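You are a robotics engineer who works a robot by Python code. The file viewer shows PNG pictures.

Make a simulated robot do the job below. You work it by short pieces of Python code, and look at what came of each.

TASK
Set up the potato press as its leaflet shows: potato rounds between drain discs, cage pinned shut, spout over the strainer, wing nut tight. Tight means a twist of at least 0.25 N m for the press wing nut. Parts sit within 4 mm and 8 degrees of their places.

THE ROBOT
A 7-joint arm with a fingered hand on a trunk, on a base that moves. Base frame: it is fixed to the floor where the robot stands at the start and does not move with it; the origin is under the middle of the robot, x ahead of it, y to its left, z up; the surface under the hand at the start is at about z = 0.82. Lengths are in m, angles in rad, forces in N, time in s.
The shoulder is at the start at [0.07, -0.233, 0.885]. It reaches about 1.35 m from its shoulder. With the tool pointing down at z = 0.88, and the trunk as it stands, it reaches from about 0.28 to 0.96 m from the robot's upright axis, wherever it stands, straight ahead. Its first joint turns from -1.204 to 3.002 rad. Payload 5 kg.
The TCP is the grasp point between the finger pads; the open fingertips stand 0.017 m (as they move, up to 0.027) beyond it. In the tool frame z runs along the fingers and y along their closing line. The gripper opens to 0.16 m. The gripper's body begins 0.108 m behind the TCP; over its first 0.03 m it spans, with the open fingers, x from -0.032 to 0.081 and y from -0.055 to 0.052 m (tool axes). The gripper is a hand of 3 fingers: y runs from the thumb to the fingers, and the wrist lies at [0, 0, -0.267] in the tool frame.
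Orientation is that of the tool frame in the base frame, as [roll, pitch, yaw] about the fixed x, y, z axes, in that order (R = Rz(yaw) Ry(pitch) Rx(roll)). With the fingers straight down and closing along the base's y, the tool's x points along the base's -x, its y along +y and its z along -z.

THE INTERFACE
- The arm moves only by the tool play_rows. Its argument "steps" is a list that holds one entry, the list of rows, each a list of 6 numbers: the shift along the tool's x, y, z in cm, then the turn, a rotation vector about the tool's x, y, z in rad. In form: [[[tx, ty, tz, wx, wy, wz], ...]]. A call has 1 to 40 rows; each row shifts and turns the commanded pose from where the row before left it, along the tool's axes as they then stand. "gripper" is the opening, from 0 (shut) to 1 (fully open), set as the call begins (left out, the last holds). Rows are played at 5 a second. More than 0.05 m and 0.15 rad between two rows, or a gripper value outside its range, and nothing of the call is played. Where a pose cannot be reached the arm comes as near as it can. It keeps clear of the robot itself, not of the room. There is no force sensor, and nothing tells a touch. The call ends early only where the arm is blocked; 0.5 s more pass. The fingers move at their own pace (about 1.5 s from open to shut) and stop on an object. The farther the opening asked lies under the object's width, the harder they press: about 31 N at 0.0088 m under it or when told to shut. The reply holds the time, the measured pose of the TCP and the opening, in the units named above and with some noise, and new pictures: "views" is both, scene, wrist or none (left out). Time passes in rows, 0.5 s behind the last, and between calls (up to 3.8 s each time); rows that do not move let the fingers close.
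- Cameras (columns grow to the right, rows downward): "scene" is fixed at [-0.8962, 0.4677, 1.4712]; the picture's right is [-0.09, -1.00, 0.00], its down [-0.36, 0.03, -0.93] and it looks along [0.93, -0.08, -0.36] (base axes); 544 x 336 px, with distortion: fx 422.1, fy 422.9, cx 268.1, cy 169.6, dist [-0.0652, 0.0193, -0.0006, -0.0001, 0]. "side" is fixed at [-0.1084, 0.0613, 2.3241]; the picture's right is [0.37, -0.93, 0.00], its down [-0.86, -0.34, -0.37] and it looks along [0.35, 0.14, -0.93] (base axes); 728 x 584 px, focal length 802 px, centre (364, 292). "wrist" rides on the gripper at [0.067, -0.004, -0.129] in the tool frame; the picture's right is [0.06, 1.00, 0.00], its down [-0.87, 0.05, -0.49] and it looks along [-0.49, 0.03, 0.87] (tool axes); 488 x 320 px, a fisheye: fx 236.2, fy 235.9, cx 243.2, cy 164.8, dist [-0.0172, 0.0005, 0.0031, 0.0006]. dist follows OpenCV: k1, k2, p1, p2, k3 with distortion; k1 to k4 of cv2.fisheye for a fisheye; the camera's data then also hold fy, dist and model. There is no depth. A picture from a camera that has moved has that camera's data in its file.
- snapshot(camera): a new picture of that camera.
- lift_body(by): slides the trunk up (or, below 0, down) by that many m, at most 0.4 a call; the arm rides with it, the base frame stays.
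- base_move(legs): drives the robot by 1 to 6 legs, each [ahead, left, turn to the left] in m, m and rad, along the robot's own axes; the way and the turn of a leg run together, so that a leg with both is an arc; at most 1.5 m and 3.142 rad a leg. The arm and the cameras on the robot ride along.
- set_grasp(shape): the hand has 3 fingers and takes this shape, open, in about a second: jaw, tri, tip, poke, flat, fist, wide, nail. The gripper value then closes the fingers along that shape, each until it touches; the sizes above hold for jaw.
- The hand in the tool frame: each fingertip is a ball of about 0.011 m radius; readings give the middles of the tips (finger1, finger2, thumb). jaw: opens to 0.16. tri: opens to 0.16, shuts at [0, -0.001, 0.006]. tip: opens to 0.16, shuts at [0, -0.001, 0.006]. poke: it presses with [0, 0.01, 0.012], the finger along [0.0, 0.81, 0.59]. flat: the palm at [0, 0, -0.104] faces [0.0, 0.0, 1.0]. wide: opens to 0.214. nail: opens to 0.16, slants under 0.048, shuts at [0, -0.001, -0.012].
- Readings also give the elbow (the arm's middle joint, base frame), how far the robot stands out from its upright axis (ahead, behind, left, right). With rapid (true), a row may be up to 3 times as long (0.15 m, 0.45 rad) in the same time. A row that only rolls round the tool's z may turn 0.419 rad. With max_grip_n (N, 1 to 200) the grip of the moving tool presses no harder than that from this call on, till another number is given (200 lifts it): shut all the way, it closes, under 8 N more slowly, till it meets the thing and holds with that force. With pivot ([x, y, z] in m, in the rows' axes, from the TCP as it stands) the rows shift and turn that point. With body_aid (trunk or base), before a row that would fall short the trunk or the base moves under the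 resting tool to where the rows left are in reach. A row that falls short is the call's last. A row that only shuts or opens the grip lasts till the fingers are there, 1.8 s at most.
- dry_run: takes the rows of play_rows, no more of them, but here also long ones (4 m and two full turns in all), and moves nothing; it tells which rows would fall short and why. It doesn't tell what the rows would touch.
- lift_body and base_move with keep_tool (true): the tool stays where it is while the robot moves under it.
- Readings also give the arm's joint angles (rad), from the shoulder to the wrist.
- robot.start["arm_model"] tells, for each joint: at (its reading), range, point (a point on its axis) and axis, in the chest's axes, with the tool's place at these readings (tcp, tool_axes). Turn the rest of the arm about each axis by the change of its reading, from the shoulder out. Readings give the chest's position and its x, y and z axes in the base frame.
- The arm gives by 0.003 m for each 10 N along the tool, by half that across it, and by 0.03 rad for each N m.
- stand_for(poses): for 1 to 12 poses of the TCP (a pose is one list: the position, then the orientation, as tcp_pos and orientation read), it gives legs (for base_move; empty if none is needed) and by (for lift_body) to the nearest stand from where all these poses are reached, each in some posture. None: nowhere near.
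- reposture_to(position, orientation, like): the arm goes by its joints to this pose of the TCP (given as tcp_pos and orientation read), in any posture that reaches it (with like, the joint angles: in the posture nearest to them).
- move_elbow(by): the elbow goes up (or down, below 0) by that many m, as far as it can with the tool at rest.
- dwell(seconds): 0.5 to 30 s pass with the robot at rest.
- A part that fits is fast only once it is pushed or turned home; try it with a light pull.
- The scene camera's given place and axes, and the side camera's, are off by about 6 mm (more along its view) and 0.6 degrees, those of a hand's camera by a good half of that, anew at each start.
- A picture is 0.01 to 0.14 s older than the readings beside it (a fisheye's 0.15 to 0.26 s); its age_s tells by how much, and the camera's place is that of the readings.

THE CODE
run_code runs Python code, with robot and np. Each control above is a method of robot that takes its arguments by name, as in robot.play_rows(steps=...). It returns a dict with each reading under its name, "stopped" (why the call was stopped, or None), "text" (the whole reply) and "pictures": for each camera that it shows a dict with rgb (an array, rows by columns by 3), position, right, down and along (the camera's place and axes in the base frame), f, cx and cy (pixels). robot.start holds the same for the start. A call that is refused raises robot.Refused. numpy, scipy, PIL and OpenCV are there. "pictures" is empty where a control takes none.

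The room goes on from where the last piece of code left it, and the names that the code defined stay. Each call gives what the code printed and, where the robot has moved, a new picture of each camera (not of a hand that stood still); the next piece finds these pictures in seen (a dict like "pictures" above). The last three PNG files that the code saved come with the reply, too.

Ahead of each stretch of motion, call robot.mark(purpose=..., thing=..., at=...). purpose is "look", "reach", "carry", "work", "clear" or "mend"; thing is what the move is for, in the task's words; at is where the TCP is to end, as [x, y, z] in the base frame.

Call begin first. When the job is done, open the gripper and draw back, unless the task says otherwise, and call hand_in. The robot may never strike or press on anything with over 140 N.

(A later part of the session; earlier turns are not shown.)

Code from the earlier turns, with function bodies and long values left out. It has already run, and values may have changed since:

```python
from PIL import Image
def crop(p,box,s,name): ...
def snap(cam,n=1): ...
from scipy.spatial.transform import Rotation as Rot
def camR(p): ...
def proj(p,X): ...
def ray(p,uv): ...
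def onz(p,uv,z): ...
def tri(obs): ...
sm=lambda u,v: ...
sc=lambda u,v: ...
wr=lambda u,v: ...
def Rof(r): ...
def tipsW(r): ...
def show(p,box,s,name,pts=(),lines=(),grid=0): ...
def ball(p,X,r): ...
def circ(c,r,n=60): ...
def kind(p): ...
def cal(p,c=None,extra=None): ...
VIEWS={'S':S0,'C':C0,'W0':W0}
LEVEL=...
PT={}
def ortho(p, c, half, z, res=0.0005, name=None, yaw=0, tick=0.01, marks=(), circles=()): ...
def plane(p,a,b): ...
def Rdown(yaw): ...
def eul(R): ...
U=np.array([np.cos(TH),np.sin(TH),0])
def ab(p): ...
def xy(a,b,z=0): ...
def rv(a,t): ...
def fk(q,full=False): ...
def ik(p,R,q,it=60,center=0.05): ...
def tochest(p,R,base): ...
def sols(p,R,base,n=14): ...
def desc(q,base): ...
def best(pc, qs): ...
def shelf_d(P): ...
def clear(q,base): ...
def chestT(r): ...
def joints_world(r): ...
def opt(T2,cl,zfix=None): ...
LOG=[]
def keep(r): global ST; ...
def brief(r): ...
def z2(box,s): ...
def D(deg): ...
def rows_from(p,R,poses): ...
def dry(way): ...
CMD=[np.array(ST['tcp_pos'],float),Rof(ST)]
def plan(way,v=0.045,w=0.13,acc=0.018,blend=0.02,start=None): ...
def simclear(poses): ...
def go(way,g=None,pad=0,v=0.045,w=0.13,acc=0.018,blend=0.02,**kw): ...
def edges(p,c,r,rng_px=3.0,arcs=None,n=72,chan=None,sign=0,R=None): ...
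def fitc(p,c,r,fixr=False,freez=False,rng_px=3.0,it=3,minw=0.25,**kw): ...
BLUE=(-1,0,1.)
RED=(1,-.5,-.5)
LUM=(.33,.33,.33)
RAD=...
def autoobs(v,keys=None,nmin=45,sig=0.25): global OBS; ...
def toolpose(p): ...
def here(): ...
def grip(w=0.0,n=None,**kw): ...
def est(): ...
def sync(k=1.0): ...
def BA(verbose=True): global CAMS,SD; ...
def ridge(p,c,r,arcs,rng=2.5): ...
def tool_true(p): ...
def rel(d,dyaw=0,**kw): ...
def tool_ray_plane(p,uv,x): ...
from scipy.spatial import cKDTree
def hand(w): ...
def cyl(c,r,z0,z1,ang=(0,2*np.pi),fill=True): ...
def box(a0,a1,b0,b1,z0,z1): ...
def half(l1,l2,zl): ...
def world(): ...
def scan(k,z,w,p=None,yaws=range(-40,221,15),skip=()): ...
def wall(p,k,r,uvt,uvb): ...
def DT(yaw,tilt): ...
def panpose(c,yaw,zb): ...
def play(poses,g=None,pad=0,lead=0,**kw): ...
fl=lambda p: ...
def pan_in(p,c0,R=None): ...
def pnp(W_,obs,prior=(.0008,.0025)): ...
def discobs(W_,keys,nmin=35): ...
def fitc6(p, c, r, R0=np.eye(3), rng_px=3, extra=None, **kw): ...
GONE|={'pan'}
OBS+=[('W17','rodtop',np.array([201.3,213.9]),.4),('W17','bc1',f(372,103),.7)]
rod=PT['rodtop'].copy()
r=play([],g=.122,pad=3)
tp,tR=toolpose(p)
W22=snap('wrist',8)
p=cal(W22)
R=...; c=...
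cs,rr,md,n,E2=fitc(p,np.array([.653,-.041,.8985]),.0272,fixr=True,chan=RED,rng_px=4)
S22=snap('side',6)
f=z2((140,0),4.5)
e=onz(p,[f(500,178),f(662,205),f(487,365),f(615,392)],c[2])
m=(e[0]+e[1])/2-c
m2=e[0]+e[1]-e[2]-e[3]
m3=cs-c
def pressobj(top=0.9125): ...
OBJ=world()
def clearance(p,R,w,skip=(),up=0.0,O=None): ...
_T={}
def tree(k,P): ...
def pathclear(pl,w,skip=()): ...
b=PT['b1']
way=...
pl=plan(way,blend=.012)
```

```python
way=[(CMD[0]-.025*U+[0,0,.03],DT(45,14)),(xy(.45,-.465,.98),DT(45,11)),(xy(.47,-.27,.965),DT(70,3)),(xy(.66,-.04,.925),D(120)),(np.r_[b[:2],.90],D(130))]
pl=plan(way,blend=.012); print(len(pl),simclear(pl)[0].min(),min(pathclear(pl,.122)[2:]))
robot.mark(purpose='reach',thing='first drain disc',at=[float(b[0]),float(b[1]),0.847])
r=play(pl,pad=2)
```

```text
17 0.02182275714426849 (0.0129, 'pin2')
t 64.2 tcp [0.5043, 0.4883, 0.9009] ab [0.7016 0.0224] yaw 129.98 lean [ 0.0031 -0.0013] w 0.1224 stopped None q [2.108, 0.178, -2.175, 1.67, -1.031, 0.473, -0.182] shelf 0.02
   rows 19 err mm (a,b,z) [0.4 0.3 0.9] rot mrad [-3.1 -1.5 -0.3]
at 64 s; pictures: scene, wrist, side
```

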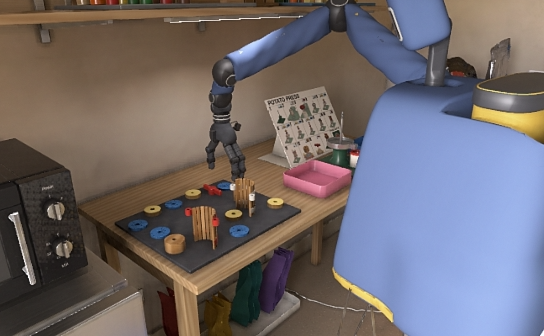

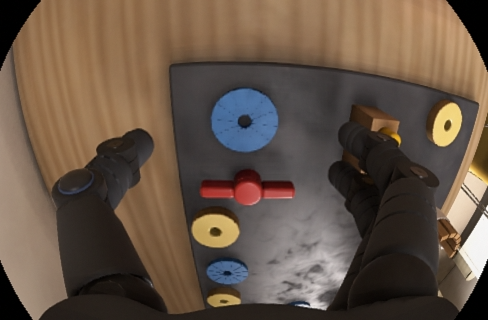

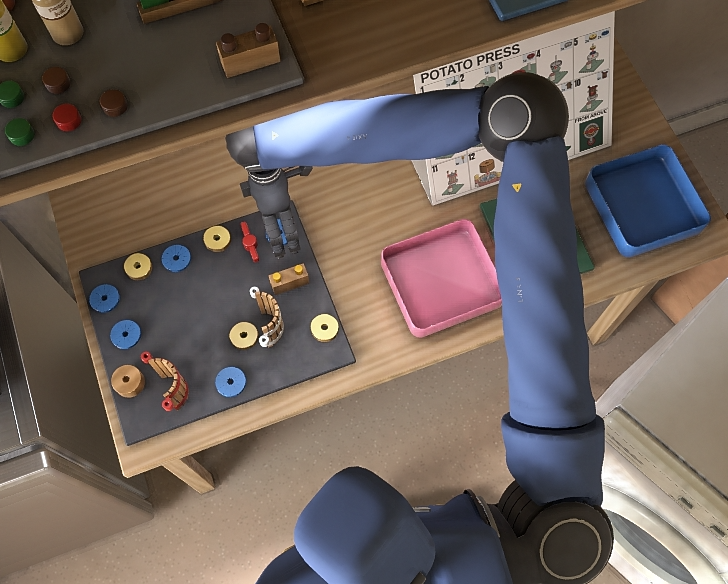

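```python
ALLD=['b1','b2','b3','b4','b5','y1','y2','y3','y4']
def locate(k,name='a.png',n=6):
    W_=snap('wrist',n); r0,ch=RAD[k]
    p0=cal(W_); c,rr,md,nn,E=fitc(p0,PT[k],r0,chan=ch,rng_px=7,fixr=True); print(k,'shift from map mm',(1000*(c-PT[k]))[:2].round(1),round(md,2),nn)
    p=pnp(W_,discobs(W_,ALLD)); tp,tR=tool_true(p)
    c,rr,md,nn,E=fitc(p,c,r0,chan=ch,rng_px=4); c2,_,md2,n2,_=fitc(p,c,r0,chan=ch,rng_px=2,freez=True)
    print('  fit',c,'r',round(rr*1000,2),round(md,2),nn,'freez',c2,'tcp',tp,'read',ST['tcp_pos'],'in tool',tR.T@(c-tp))
    uv=proj(p,c)[0].astype(int); show(W_,(uv[0]-110,uv[1]-70,uv[0]+110,uv[1]+70),5,name,E[::2],grid=10)
    return W_,p,tp,tR,c
W23,p,tp,tR,c=locate('b1'); VIEWS['W23']=W23
```

```text
b1 shift from map mm [0.8 1.9] 0.12 72
pnp [ 1.2 -0.2  0.2  3.   3.5  2.5] [[-0.1, -0.0], [0.0, -0.0], [0.1, 0.1], [0.3, -0.0], [-0.1, -0.1]]
  fit [0.5041 0.4878 0.8376] r 28.83 0.1 71 freez [0.5039 0.488  0.8365] tcp [0.5042 0.4881 0.9005] read [0.5043, 0.4883, 0.9009] in tool [-0.0001  0.0001  0.0628]
at 64 s; pictures: a.png
```

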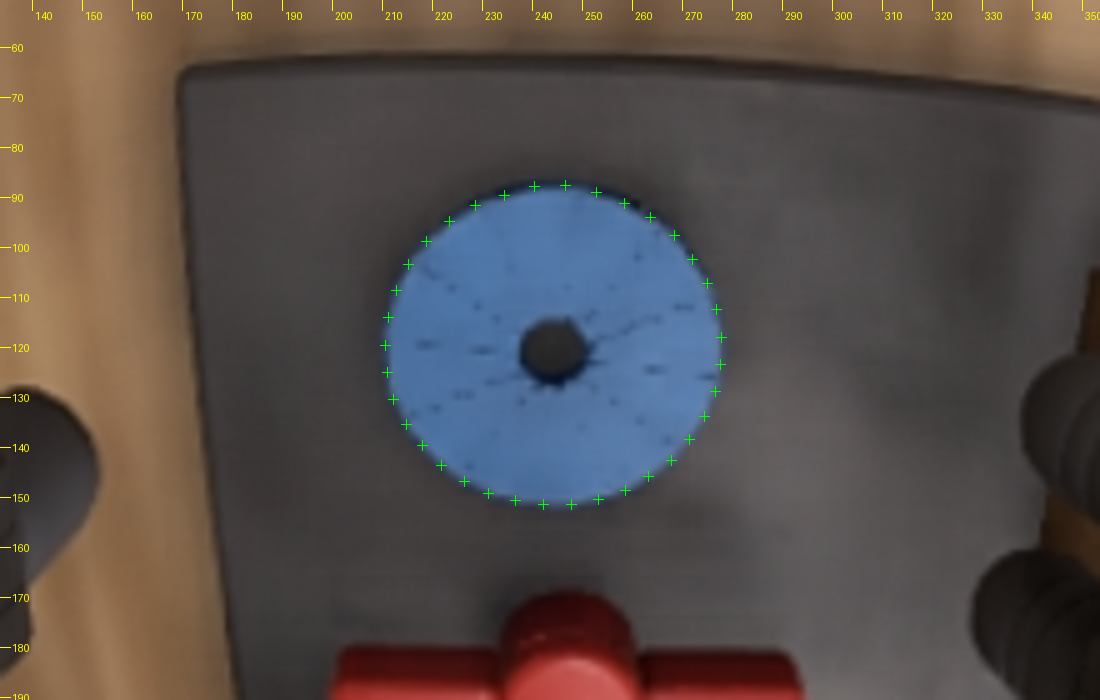

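```python
def setcmd(tp,tR):
    CMD[0]=(3*tp+np.array(ST['tcp_pos']))/4; CMD[1]=Rot.from_matrix([tR,Rof(ST),CMD[1]]).mean([1,1,1]).as_matrix()
def inhand(k,guess,name='a.png',n=5,W_=None,tilt=True):
    W_=snap('wrist',n) if W_ is None else W_; p=cal(W_); tp,tR=toolpose(p); r0,ch=RAD[k]
    c,rr,md,nn,E=fitc(p,tp+tR@guess,r0,chan=ch,rng_px=6,freez=True)
    hc=BLUE if k[0]=='b' else LUM
    c,R,md,nn,E=fitc6(p,c,r0,chan=ch,rng_px=2)
    print('  in tool mm',(1000*tR.T@(c-tp)).round(1),'tilt(tool)',(tR.T@R[:,2])[:2].round(3),round(md,2),nn,'world',c)
    if name: show(W_,(165,85,335,225),6,name,E[::2],grid=10)
    return tR.T@(c-tp),W_
RAD.update({k:(.0289,BLUE) for k in ['b1','b2','b3','b4','b5']})
setcmd(tp,tR)
r=go([(np.r_[c[:2],.8473],D(130))],g=.069,v=.02,acc=.006,pad=2)
h,_=inhand('b1',[0,0,.0097],None)
r=grip(0,7)
h,W24=inhand('b1',h)
```

```text
t 66.1 tcp [0.5047, 0.4911, 0.8489] ab [0.7038 0.0242] yaw 129.98 lean [0.0019 0.0003] w 0.0524 stopped None q [2.042, 0.175, -2.187, 1.667, -1.009, 0.408, -0.178] shelf 0.035
   rows 7 err mm (a,b,z) [2.7 2.1 1.6] rot mrad [-1.1 -1.6 -0.3]
  in tool mm [-0.9  0.2 11.6] tilt(tool) [0.002 0.002] 0.19 56 world [0.5049 0.4891 0.8375]
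t 66.6 tcp [0.5044, 0.4909, 0.8494] ab [0.7034 0.0242] yaw 129.98 lean [ 0.0002 -0.0011] w 0.0517 stopped None q [2.042, 0.175, -2.187, 1.667, -1.009, 0.412, -0.178] shelf 0.035
   rows 1 err mm (a,b,z) [2.3 2.1 2.1] rot mrad [-1.   0.6 -0.3]
   tips [[0.0154, 0.0317, 0.0051], [-0.0149, 0.0313, 0.0061], [-0.0005, -0.0385, 0.0039]]
  in tool mm [-1.  -1.8 13.1] tilt(tool) [0.01  0.005] 0.19 60 world [0.506  0.4903 0.8365]
at 67 s; pictures: scene, wrist, side, a.png
```

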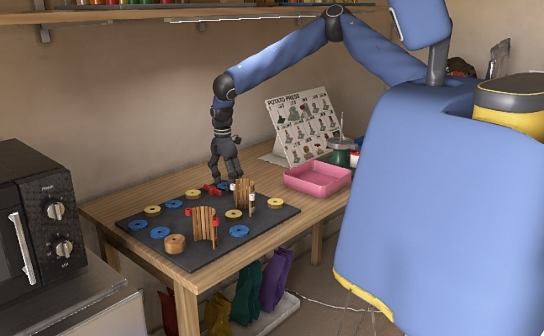

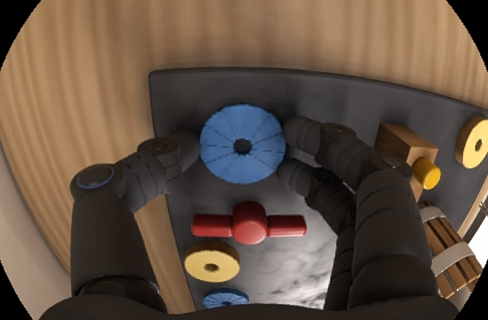

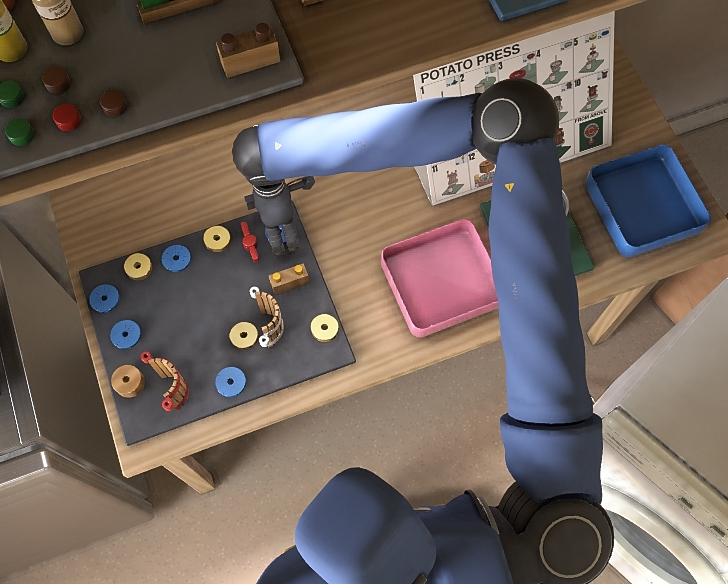

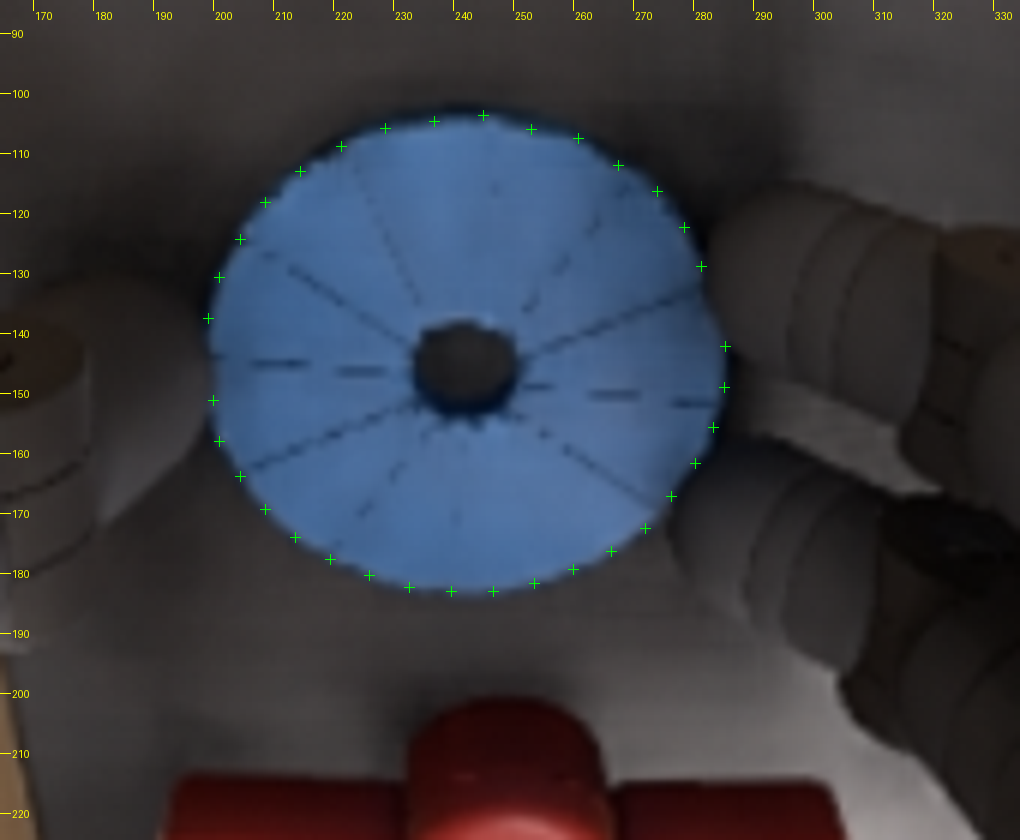

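```python
W24a=_
for L in LOG[-3:]: print(L['clock'],L['tcp_pos'],L['width'],L['fingertips'])
h,W25=inhand('b1',h,None)
ims=[]
for W_,L in [(W24a,LOG[-2]),(W25,LOG[-1])]:
    p=pnp(W_,discobs(W_,['y1','y3','b2','y4'])); tp,tR=tool_true(p); print(tp)
    c,rr,md,nn,E=fitc(p,PT['b1'],.0289,chan=BLUE,rng_px=5); print('disc',c,rr,tR.T@(c-tp))
    ims.append(show(W_,(150,90,340,210),6,None,[],[ball(p,X,.011) for X in tp+np.array(L['fingertips'])@tR.T],grid=10))
im=Image.new('RGB',(1140,1440)); im.paste(ims[0],(0,0)); im.paste(ims[1],(0,720)); im.save('a.png')
C25=snap('scene',6); show(C25,(195,150,255,205),16,'b.png',[],[ball(cal(C25),X,.011) for X in tp+np.array(L['fingertips'])@tR.T],grid=10)
```

```text
64.2 [0.5043, 0.4883, 0.9009] 0.1224 [[0.0142, 0.0719, 0.0063], [-0.0148, 0.0711, 0.0063], [-0.0005, -0.073, 0.0051]]
66.1 [0.5047, 0.4911, 0.8489] 0.0524 [[0.0152, 0.0326, 0.0042], [-0.0152, 0.0335, 0.0048], [-0.0004, -0.037, 0.0034]]
66.6 [0.5044, 0.4909, 0.8494] 0.0517 [[0.0154, 0.0317, 0.0051], [-0.0149, 0.0313, 0.0061], [-0.0005, -0.0385, 0.0039]]
  in tool mm [-1.  -1.7 13.1] tilt(tool) [0.01  0.007] 0.19 63 world [0.5059 0.4903 0.8365]
pnp [ 0.3 -0.1 -0.1  0.   0.  -0.3] [[0.0, -0.1], [0.3, 0.1], [-0.4, -0.0]]
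[0.5055 0.4882 0.8491]
disc [0.5048 0.4887 0.8376] 0.028888435466591228 [-0.0008  0.0002  0.0114]
pnp [ 0.5  0.2 -0.4 -0.7  1.4 -1. ] [[0.0, -0.0], [0.0, 0.1]]
[0.5048 0.488  0.8501]
disc [0.5056 0.4897 0.8376] 0.028858093226589616 [-0.0008 -0.0018  0.0125]
at 67 s; pictures: a.png, b.png
```

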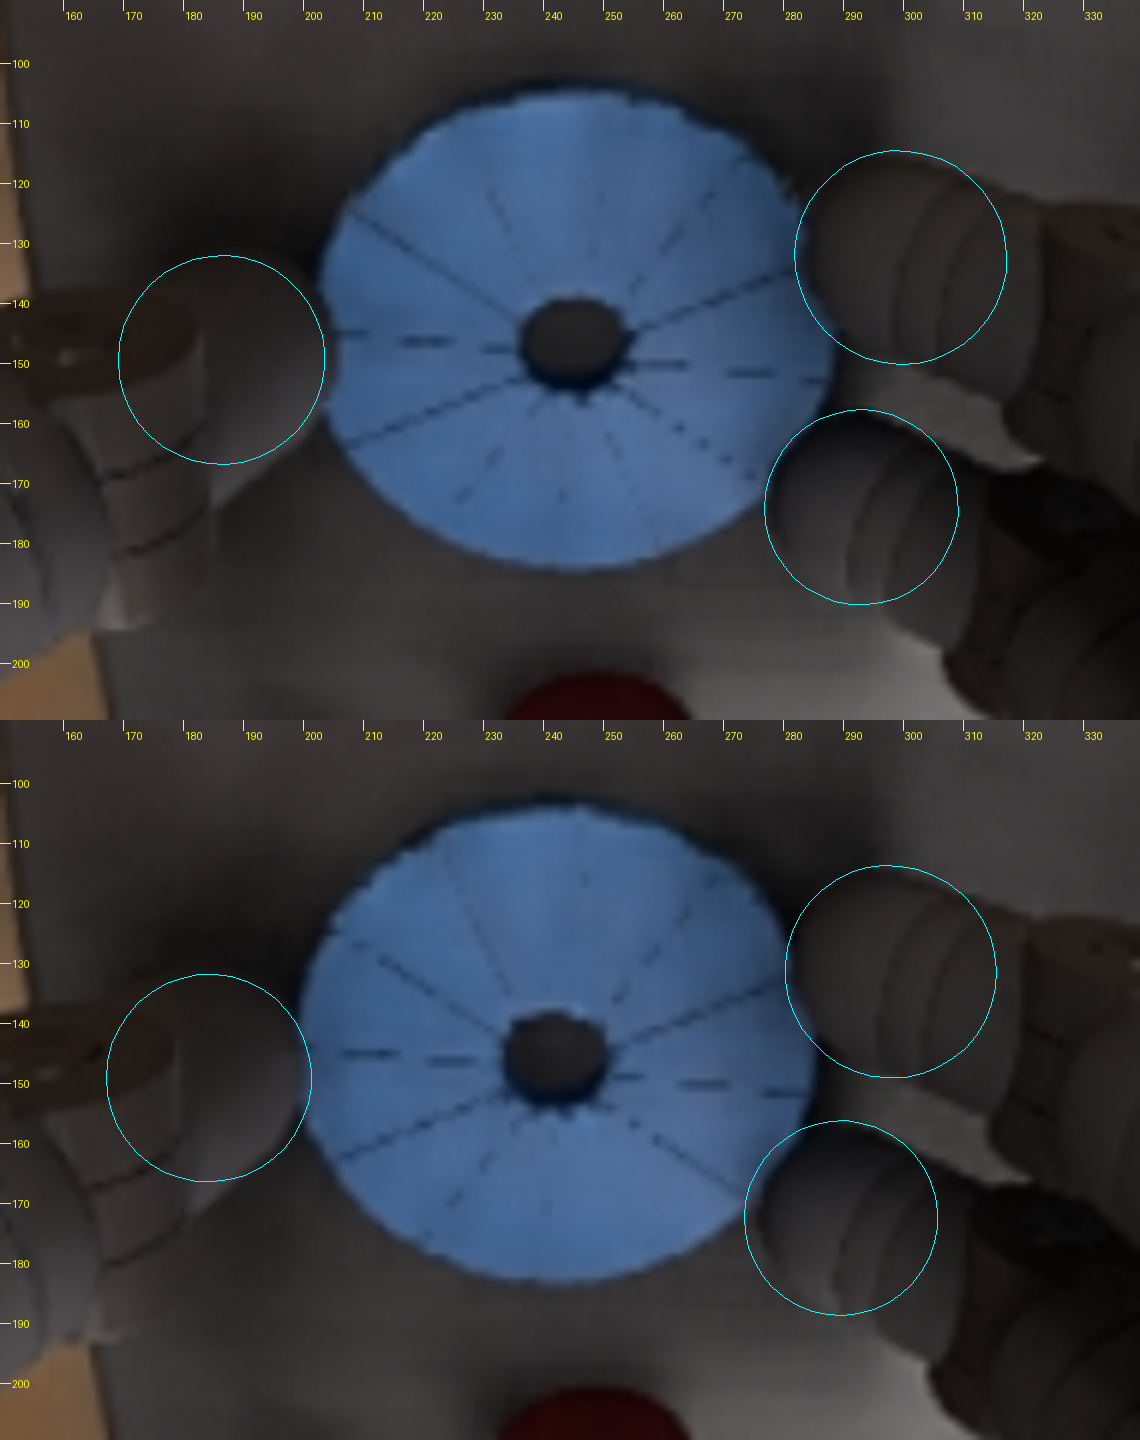

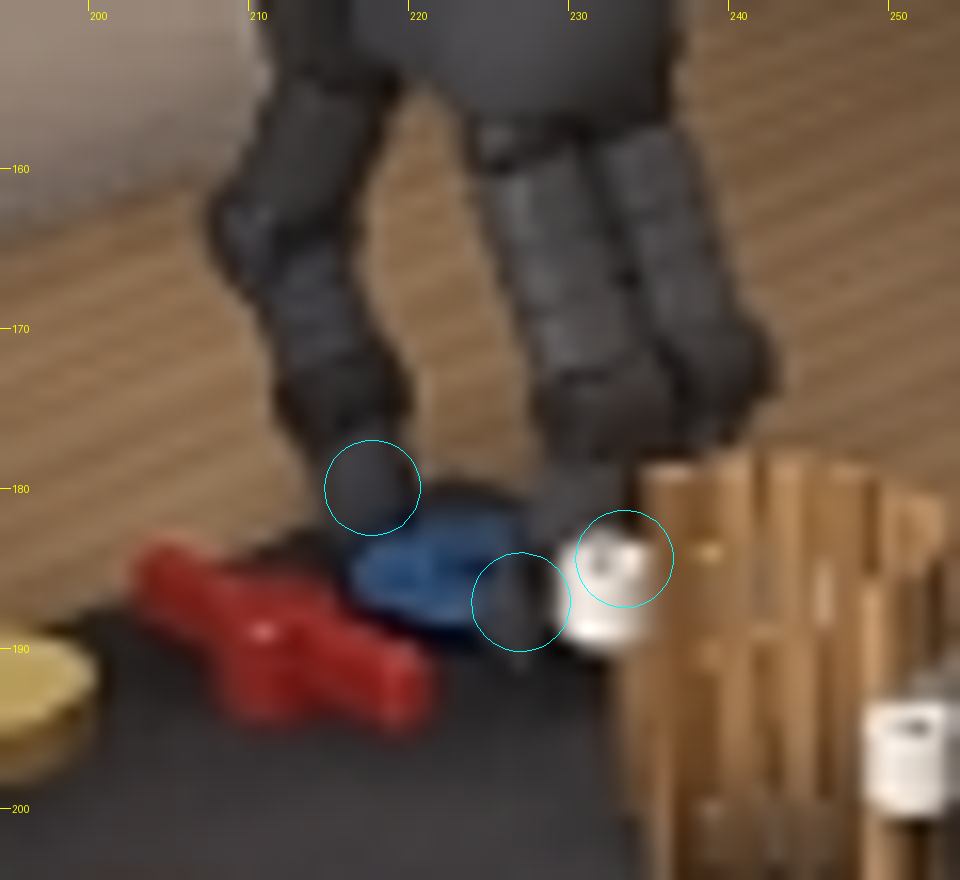

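```python
robot.mark(purpose='mend',thing='first drain disc',at=fl(CMD[0]))
r=play([],g=.066,pad=3); print(r['fingertips'])
h,W26=inhand('b1',h,None)
p=pnp(W26,discobs(W26,['y1','y3','b2','y4'])); tp,tR=tool_true(p); print(tp)
c,rr,md,nn,E=fitc(p,PT['b1'],.0289,chan=BLUE,rng_px=5); print('disc',c,rr,tR.T@(c-tp))
show(W26,(150,90,340,210),6,'a.png',[],[ball(p,X,.011) for X in tp+np.array(r['fingertips'])@tR.T],grid=10)
```

```text
t 68.5 tcp [0.5025, 0.4886, 0.849] ab [0.7005 0.0238] yaw 129.98 lean [-0.0022 -0.0045] w 0.0632 stopped None q [2.042, 0.175, -2.187, 1.663, -1.009, 0.415, -0.18] shelf 0.039
   rows 3 err mm (a,b,z) [-0.6  1.7  1.7] rot mrad [-1.8  4.7 -0.3]
[[0.0148, 0.0423, 0.0058], [-0.015, 0.0419, 0.0058], [-0.0006, -0.0424, 0.005]]
  in tool mm [-1.1 -3.  12.8] tilt(tool) [0.007 0.018] 0.2 69 world [0.5077 0.4912 0.8371]
pnp [ 0.5  0.4 -0.7 -0.4  2.4  0.9] [[0.1, 0.0]]
[0.5056 0.4879 0.8508]
disc [0.5071 0.4908 0.8376] 0.02900250206967745 [-0.0013 -0.0031  0.0131]
at 69 s; pictures: scene, wrist, side, a.png
```

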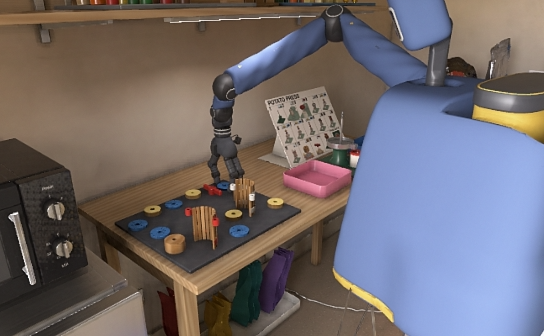

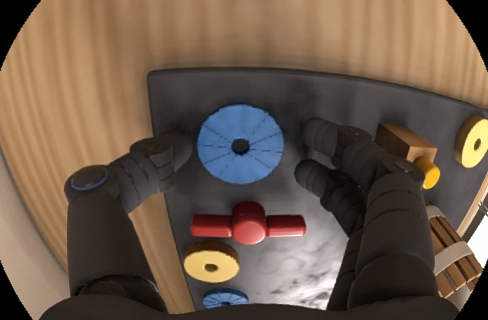

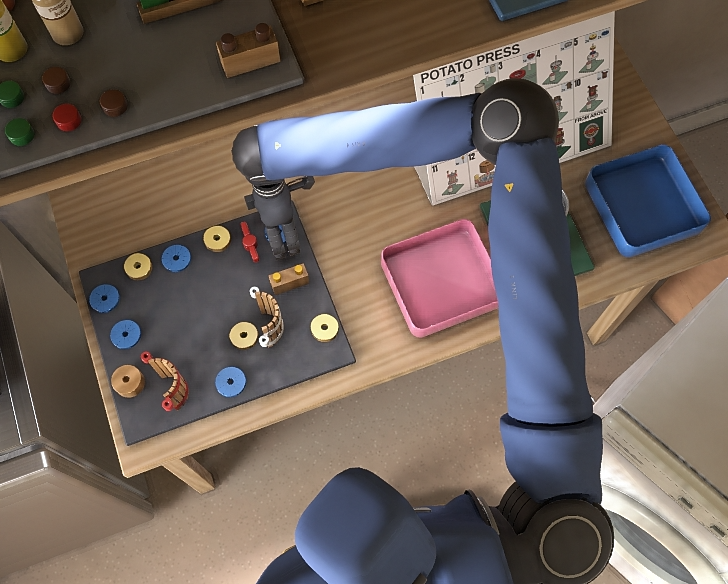

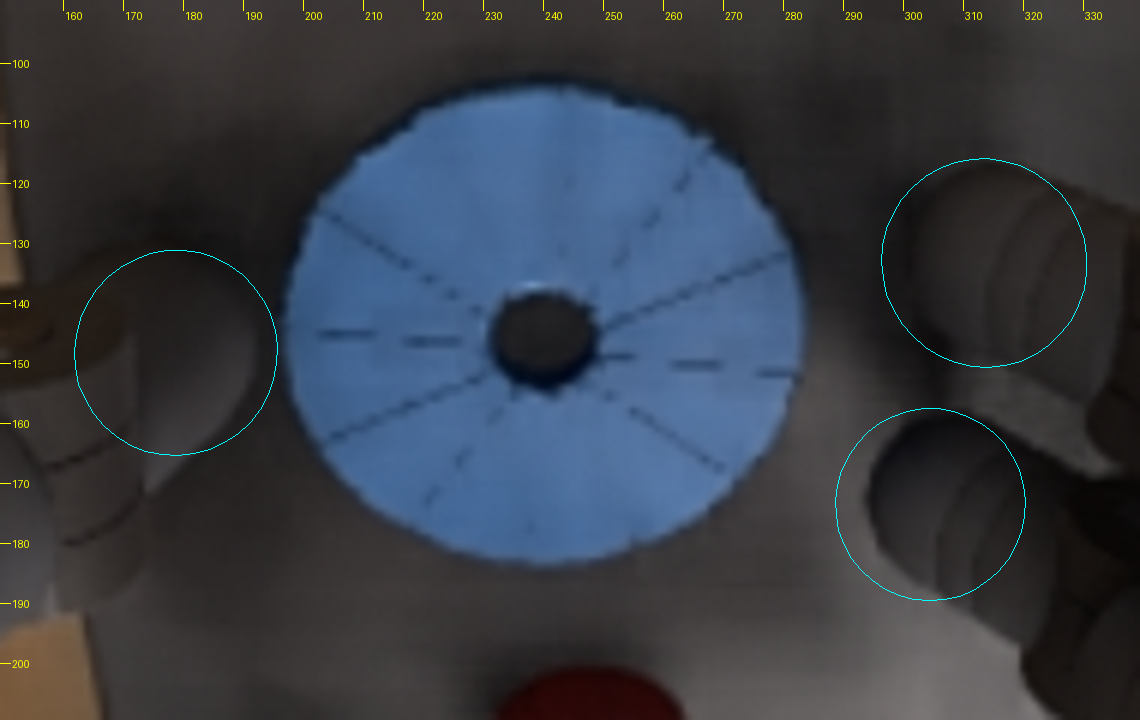

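```python
r=go([(CMD[0]+CMD[1]@np.array([-.0008,-.0025,.0025]),CMD[1])],v=.003,acc=.002,pad=3); print(r['fingertips'])
h,W27=inhand('b1',h,None)
p=cal(W27); tp,tR=toolpose(p)
c,rr,md,nn,E=fitc(p,tp+tR@h,.0289,chan=BLUE,rng_px=5,freez=True); print('disc',c,tR.T@(c-tp))
show(W27,(150,90,340,210),6,'a.png',[],[ball(p,X,.011) for X in tp+np.array(r['fingertips'])@tR.T],grid=10)
```

```text
t 69.7 tcp [0.5059, 0.4912, 0.8498] ab [0.7047 0.0234] yaw 130.15 lean [-0.0031 -0.0065] w 0.0631 stopped None q [2.044, 0.166, -2.197, 1.653, -1.002, 0.424, -0.185] shelf 0.036
   rows 5 err mm (a,b,z) [1.1 0.6 5. ] rot mrad [-2.7  6.7  2.7]
[[0.0154, 0.0431, 0.0058], [-0.0155, 0.0425, 0.0061], [0.0003, -0.0412, 0.0045]]
  in tool mm [-0.6  0.8 13.1] tilt(tool) [0.015 0.013] 0.12 70 world [0.5043 0.49   0.8365]
disc [0.5044 0.49   0.8369] [-0.0005  0.0008  0.0127]
at 70 s; pictures: scene, wrist, side, a.png
```

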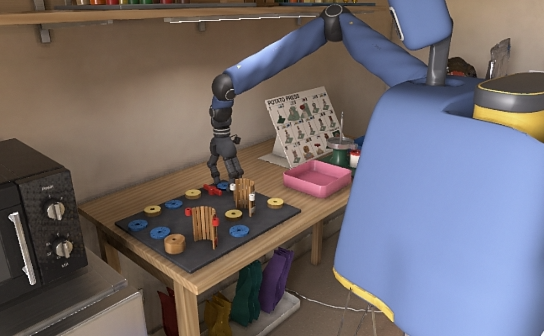

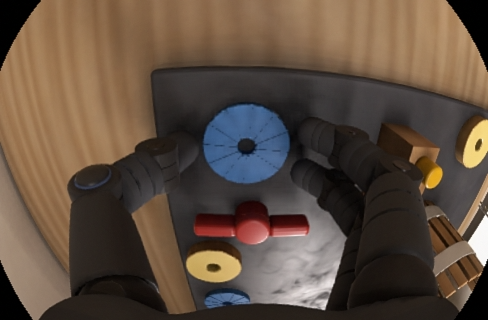

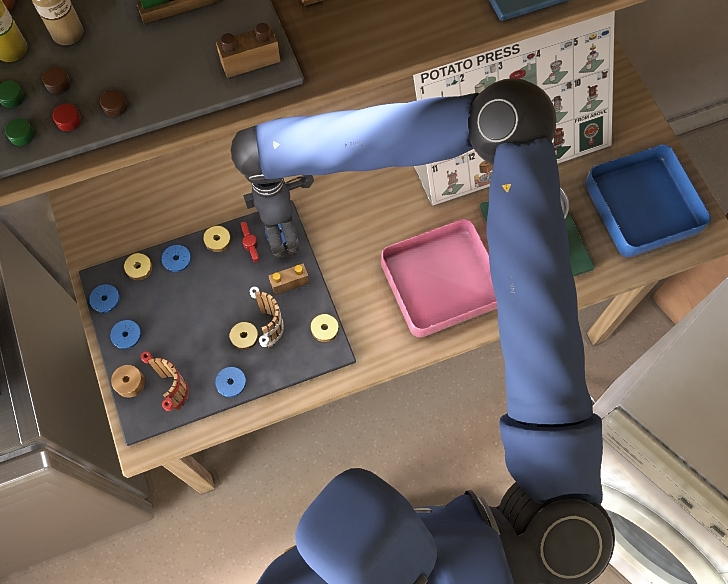

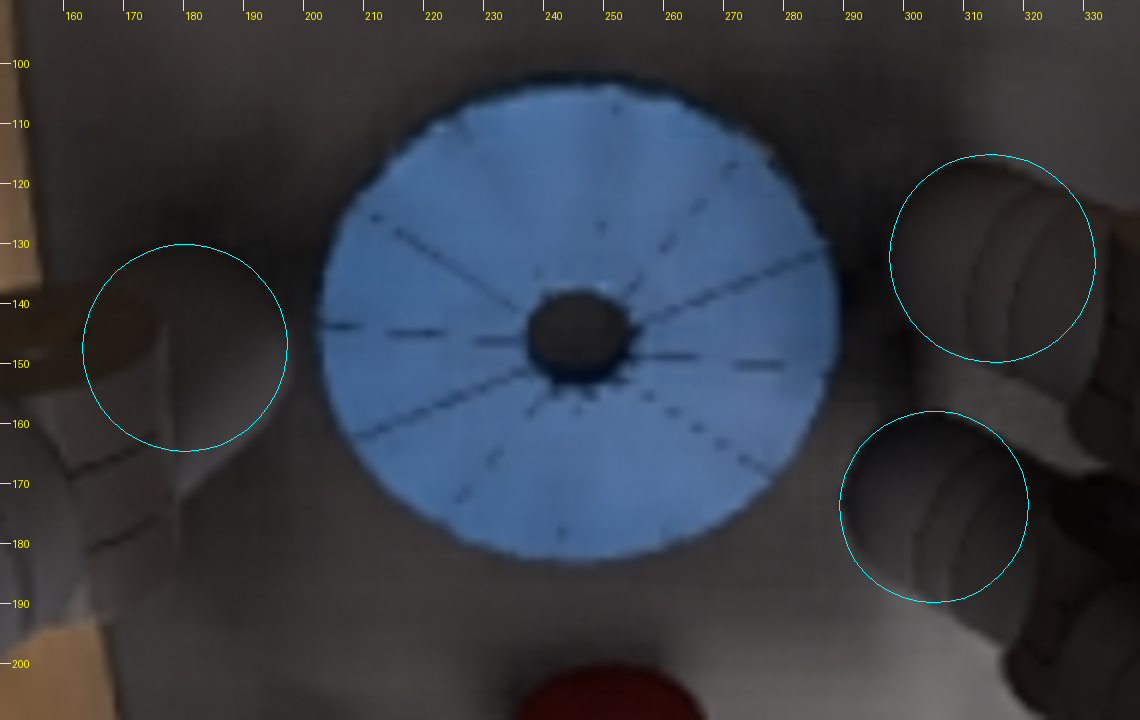

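```python
r=go([(CMD[0]+[0,0,.0035],CMD[1])],v=.004,acc=.004)
robot.mark(purpose='reach',thing='first drain disc',at=fl(CMD[0]))
r=grip(0,7)
h,_=inhand('b1',h,None)
robot.mark(purpose='carry',thing='first drain disc',at=[.714,.011,.945])
r=go([(CMD[0]+[0,0,.035],CMD[1])],v=.008,acc=.004,pad=2); print(r['fingertips'])
h,W28=inhand('b1',h)
```

```text
t 70.3 tcp [0.5059, 0.4912, 0.8501] ab [0.7047 0.0234] yaw 130.15 lean [-0.0027 -0.0023] w 0.0631 stopped None q [2.046, 0.168, -2.196, 1.656, -1.002, 0.422, -0.183] shelf 0.036
   rows 1 err mm (a,b,z) [1.1 0.6 1.8] rot mrad [0.1 3.6 2.7]
t 71.0 tcp [0.5049, 0.492, 0.8492] ab [0.7045 0.0247] yaw 130.1 lean [ 0.0017 -0.0011] w 0.0539 stopped None q [2.044, 0.168, -2.196, 1.66, -1.0, 0.415, -0.178] shelf 0.035
   rows 1 err mm (a,b,z) [0.9 1.9 0.9] rot mrad [-2.  -0.5  1.7]
   tips [[0.0154, 0.0361, 0.005], [-0.0148, 0.0347, 0.0054], [-0.0001, -0.039, 0.0046]]
  in tool mm [ 0.1  0.6 12.7] tilt(tool) [0.004 0.002] 0.19 70 world [0.505  0.4907 0.8379]
t 73.1 tcp [0.5055, 0.4918, 0.8807] ab [0.7049 0.0242] yaw 130.1 lean [0.0033 0.0001] w 0.0106 stopped None q [2.08, 0.178, -2.176, 1.663, -1.026, 0.447, -0.185] shelf 0.027
   rows 8 err mm (a,b,z) [ 1.2  1.4 -2.6] rot mrad [-2.1 -2.5  1.7]
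[[0.015, 0.0111, 0.0075], [-0.0151, 0.0154, 0.0054], [-0.0004, -0.0194, 0.0052]]
  in tool mm [3.6 1.9 8.5] tilt(tool) [-0.05   0.147] 0.21 15 world [0.508  0.4859 0.8725]
at 73 s; pictures: scene, wrist, side, a.png
```

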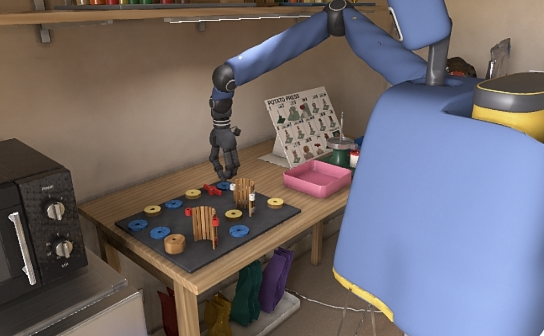

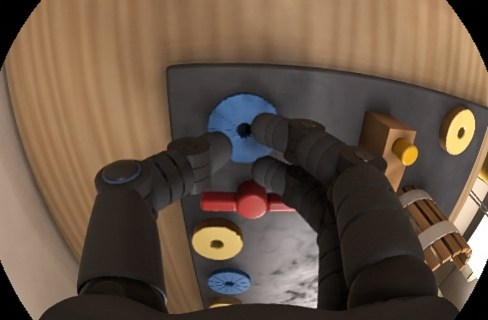

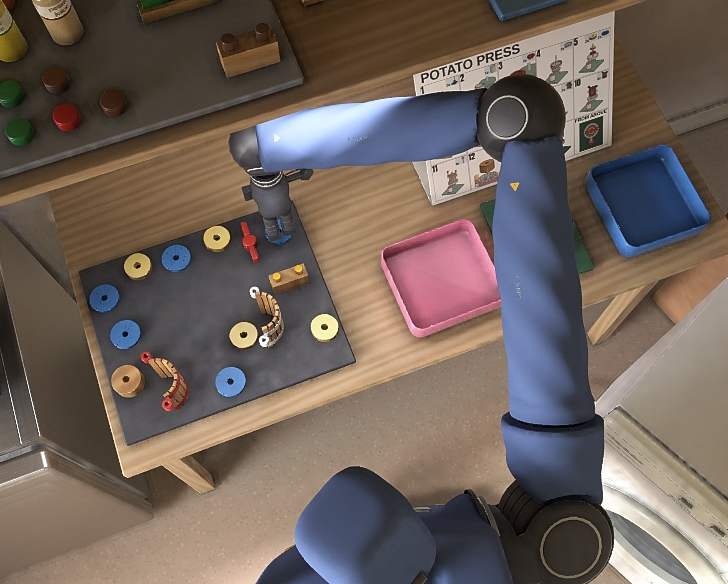

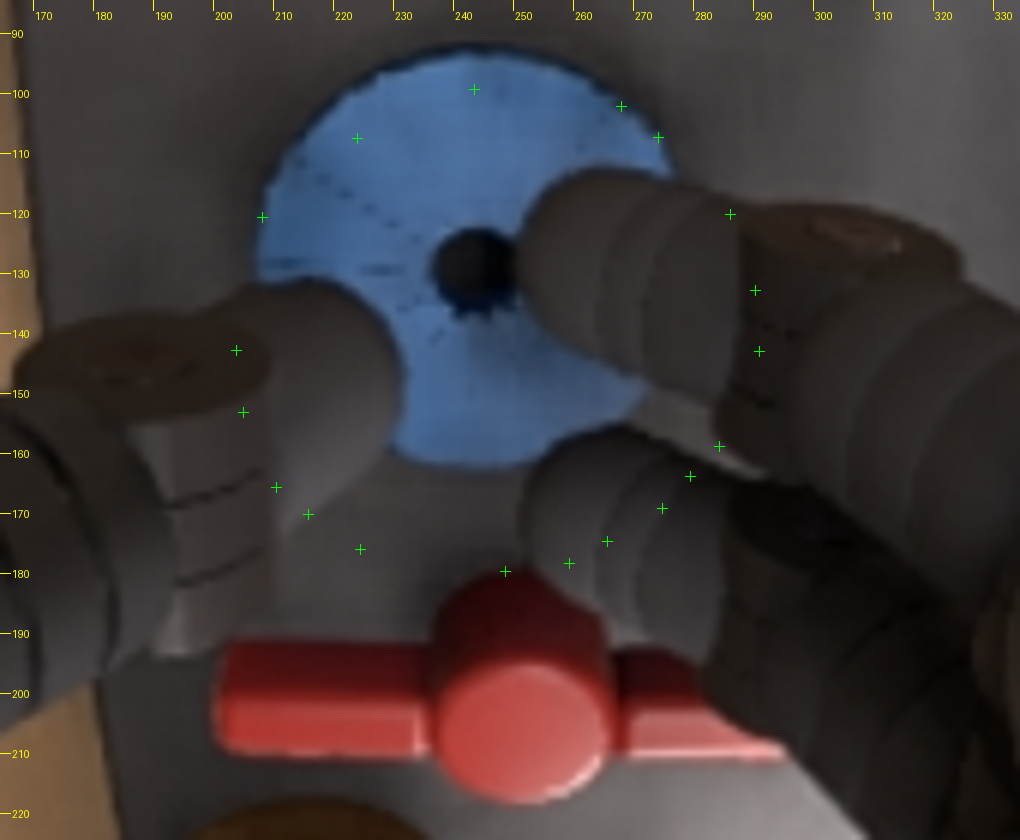

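```python
robot.mark(purpose='mend',thing='first drain disc',at=fl(CMD[0]+[0,0,.025]))
r=go([(CMD[0]+[0,0,.025],CMD[1])],g=.066,v=.025,acc=.02)
r=keep(robot.set_grasp(shape='nail')); print(r['width'],r['fingertips'])
r=play([],g=.064,pad=2); print(r['fingertips'])
```

```text
t 74.2 tcp [0.5063, 0.4928, 0.9061] ab [0.7061 0.0244] yaw 130.1 lean [0.0033 0.0001] w 0.0647 stopped None q [2.115, 0.176, -2.173, 1.662, -1.033, 0.483, -0.187] shelf 0.018
   rows 2 err mm (a,b,z) [ 2.5  1.6 -2.2] rot mrad [-2.1 -2.5  1.7]
0.1598 [[0.015, 0.0897, 0.0071], [-0.0151, 0.0893, 0.0072], [-0.0002, -0.0894, 0.0061]]
t 77.8 tcp [0.5064, 0.4929, 0.906] ab [0.7063 0.0244] yaw 130.1 lean [0.0033 0.0001] w 0.0661 stopped None q [2.115, 0.176, -2.173, 1.662, -1.033, 0.482, -0.185] shelf 0.018
   rows 2 err mm (a,b,z) [ 2.6  1.6 -2.3] rot mrad [-2.1 -2.5  1.7]
[[0.0152, 0.04, -0.0006], [-0.015, 0.041, -0.0001], [0.0001, -0.0437, 0.0017]]
at 78 s; pictures: scene, wrist, side
```

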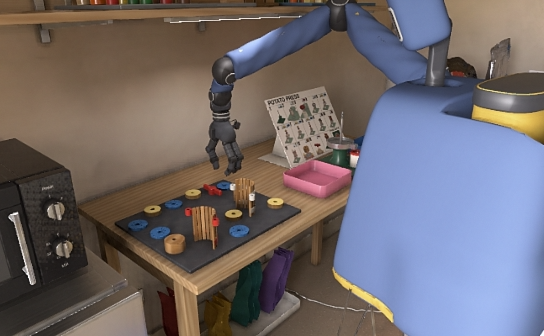

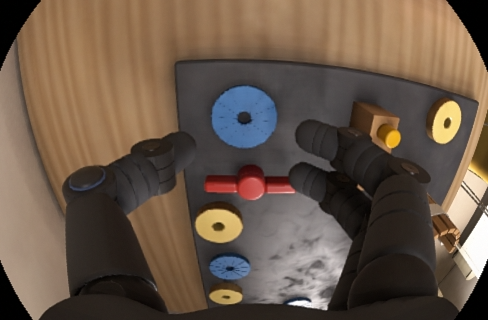

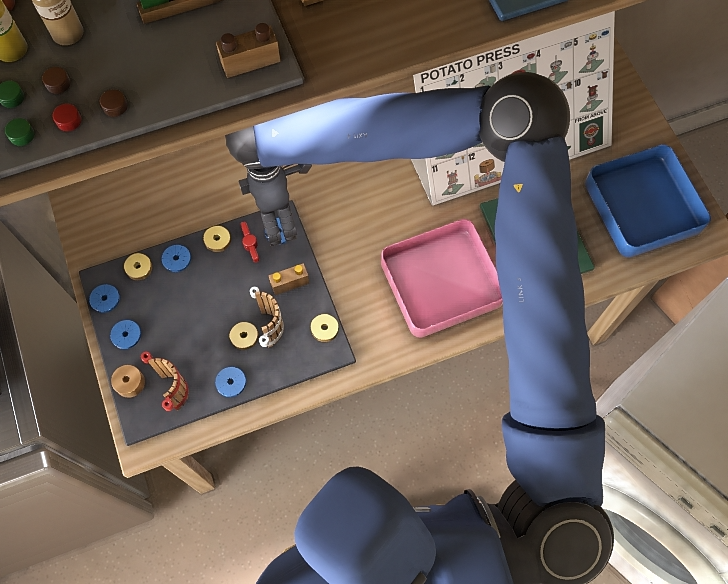

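```python
W29,p,tp,tR,c=locate('b1')
show(W29,(60,80,440,230),4,'a.png',[],[ball(p,X,.011) for X in tp+np.array(ST['fingertips'])@tR.T],grid=10)
C29=snap('scene',8); show(C29,(195,125,255,195),16,'b.png',[],[ball(cal(C29),X,.011) for X in tp+np.array(ST['fingertips'])@tR.T],grid=10)
```

```text
b1 shift from map mm [2.5 4.1] 0.11 72
pnp [ 1.7 -1.1 -0.5 -0.6 -0.9  0.4] [[3.5, -0.2], [-0.2, 0.1], [-0.2, -0.2], [-0.2, 0.1], [0.0, 0.0]]
  fit [0.5063 0.49   0.8376] r 28.87 0.12 72 freez [0.5062 0.4901 0.8374] tcp [0.5052 0.4906 0.906 ] read [0.5064, 0.4929, 0.906] in tool [ 0.0012 -0.0003  0.0684]
at 78 s; pictures: a.png, b.png
```

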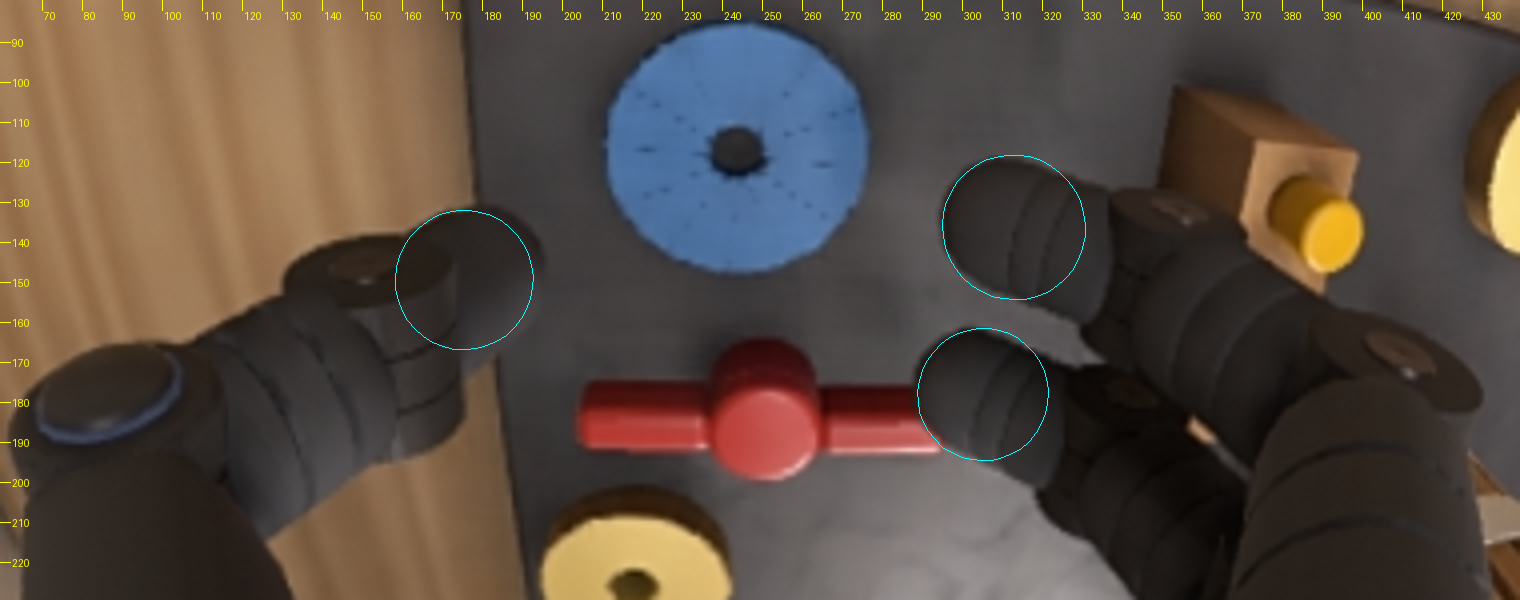

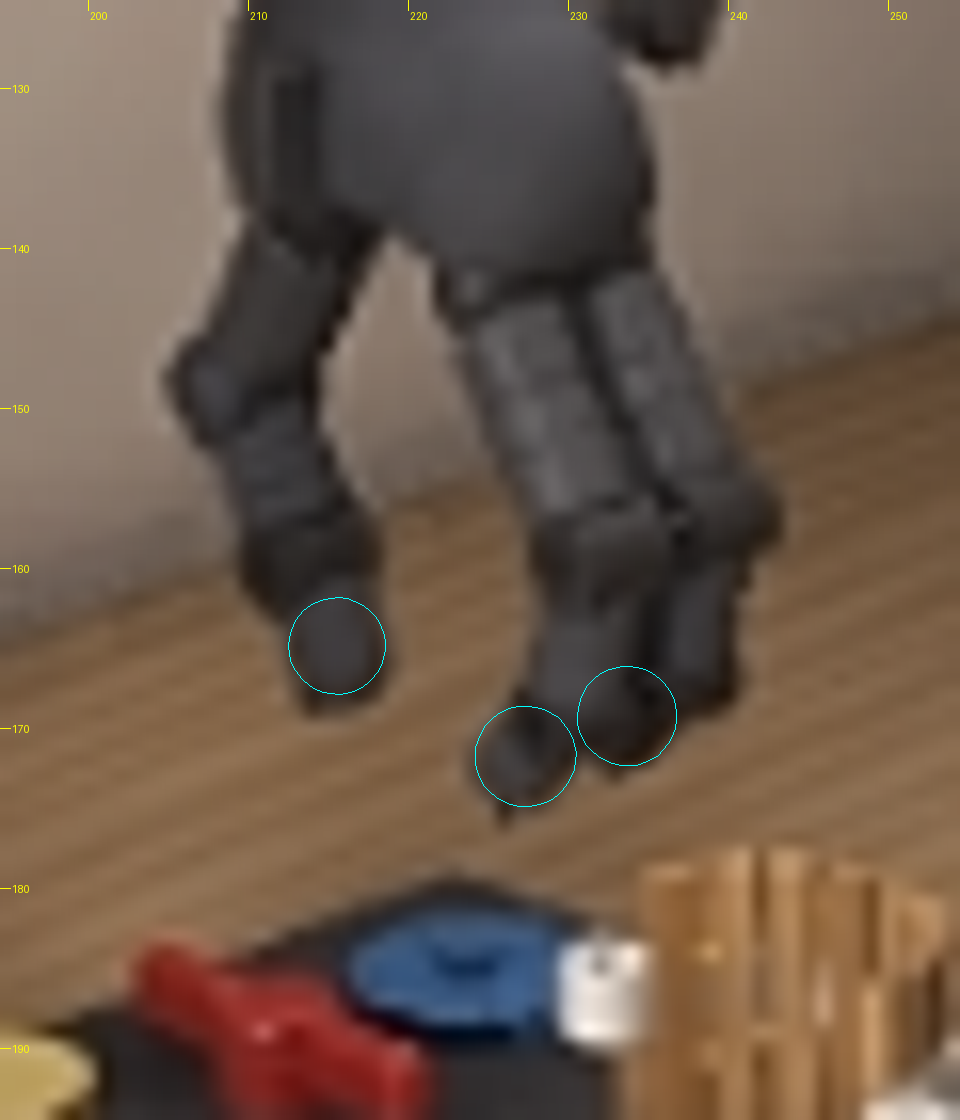

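```python
PT['b1'][:2]=c[:2]
OBS=[o for o in OBS if o[1]!='b1']; LEVEL[1]=['b2','b3','b4','b5']
setcmd(tp,tR)
robot.mark(purpose='reach',thing='first drain disc',at=[float(c[0]),float(c[1]),.84])
r=go([(np.r_[c[:2],.856],D(130))],g=.058,v=.02,acc=.008,pad=3); print(r['fingertips'])
W30=snap('wrist',6); p=cal(W30); tp,tR=toolpose(p)
h,_=inhand('b1',[0,0,.018],None,W_=W30)
show(W30,(120,80,400,230),5,'a.png',[],[ball(p,X,.011) for X in tp+np.array(ST['fingertips'])@tR.T],grid=10)
C30=snap('scene',8); show(C30,(200,150,250,200),20,'b.png',[],[ball(cal(C30),X,.011) for X in tp+np.array(ST['fingertips'])@tR.T],grid=10)
```

```text
t 79.6 tcp [0.5054, 0.4903, 0.8555] ab [0.7038 0.0231] yaw 130.1 lean [0.0033 0.0001] w 0.0583 stopped None q [2.053, 0.175, -2.185, 1.663, -1.011, 0.419, -0.18] shelf 0.037
   rows 8 err mm (a,b,z) [-0.5  0.8 -0.5] rot mrad [-2.1 -2.5  1.7]
[[0.0149, 0.0396, -0.0042], [-0.0147, 0.0392, -0.0043], [0.0002, -0.0407, -0.0049]]
  in tool mm [-0.8 -0.7 19.7] tilt(tool) [0.001 0.003] 0.13 70 world [0.5055 0.4922 0.8367]
at 80 s; pictures: scene, wrist, side, a.png, b.png
```

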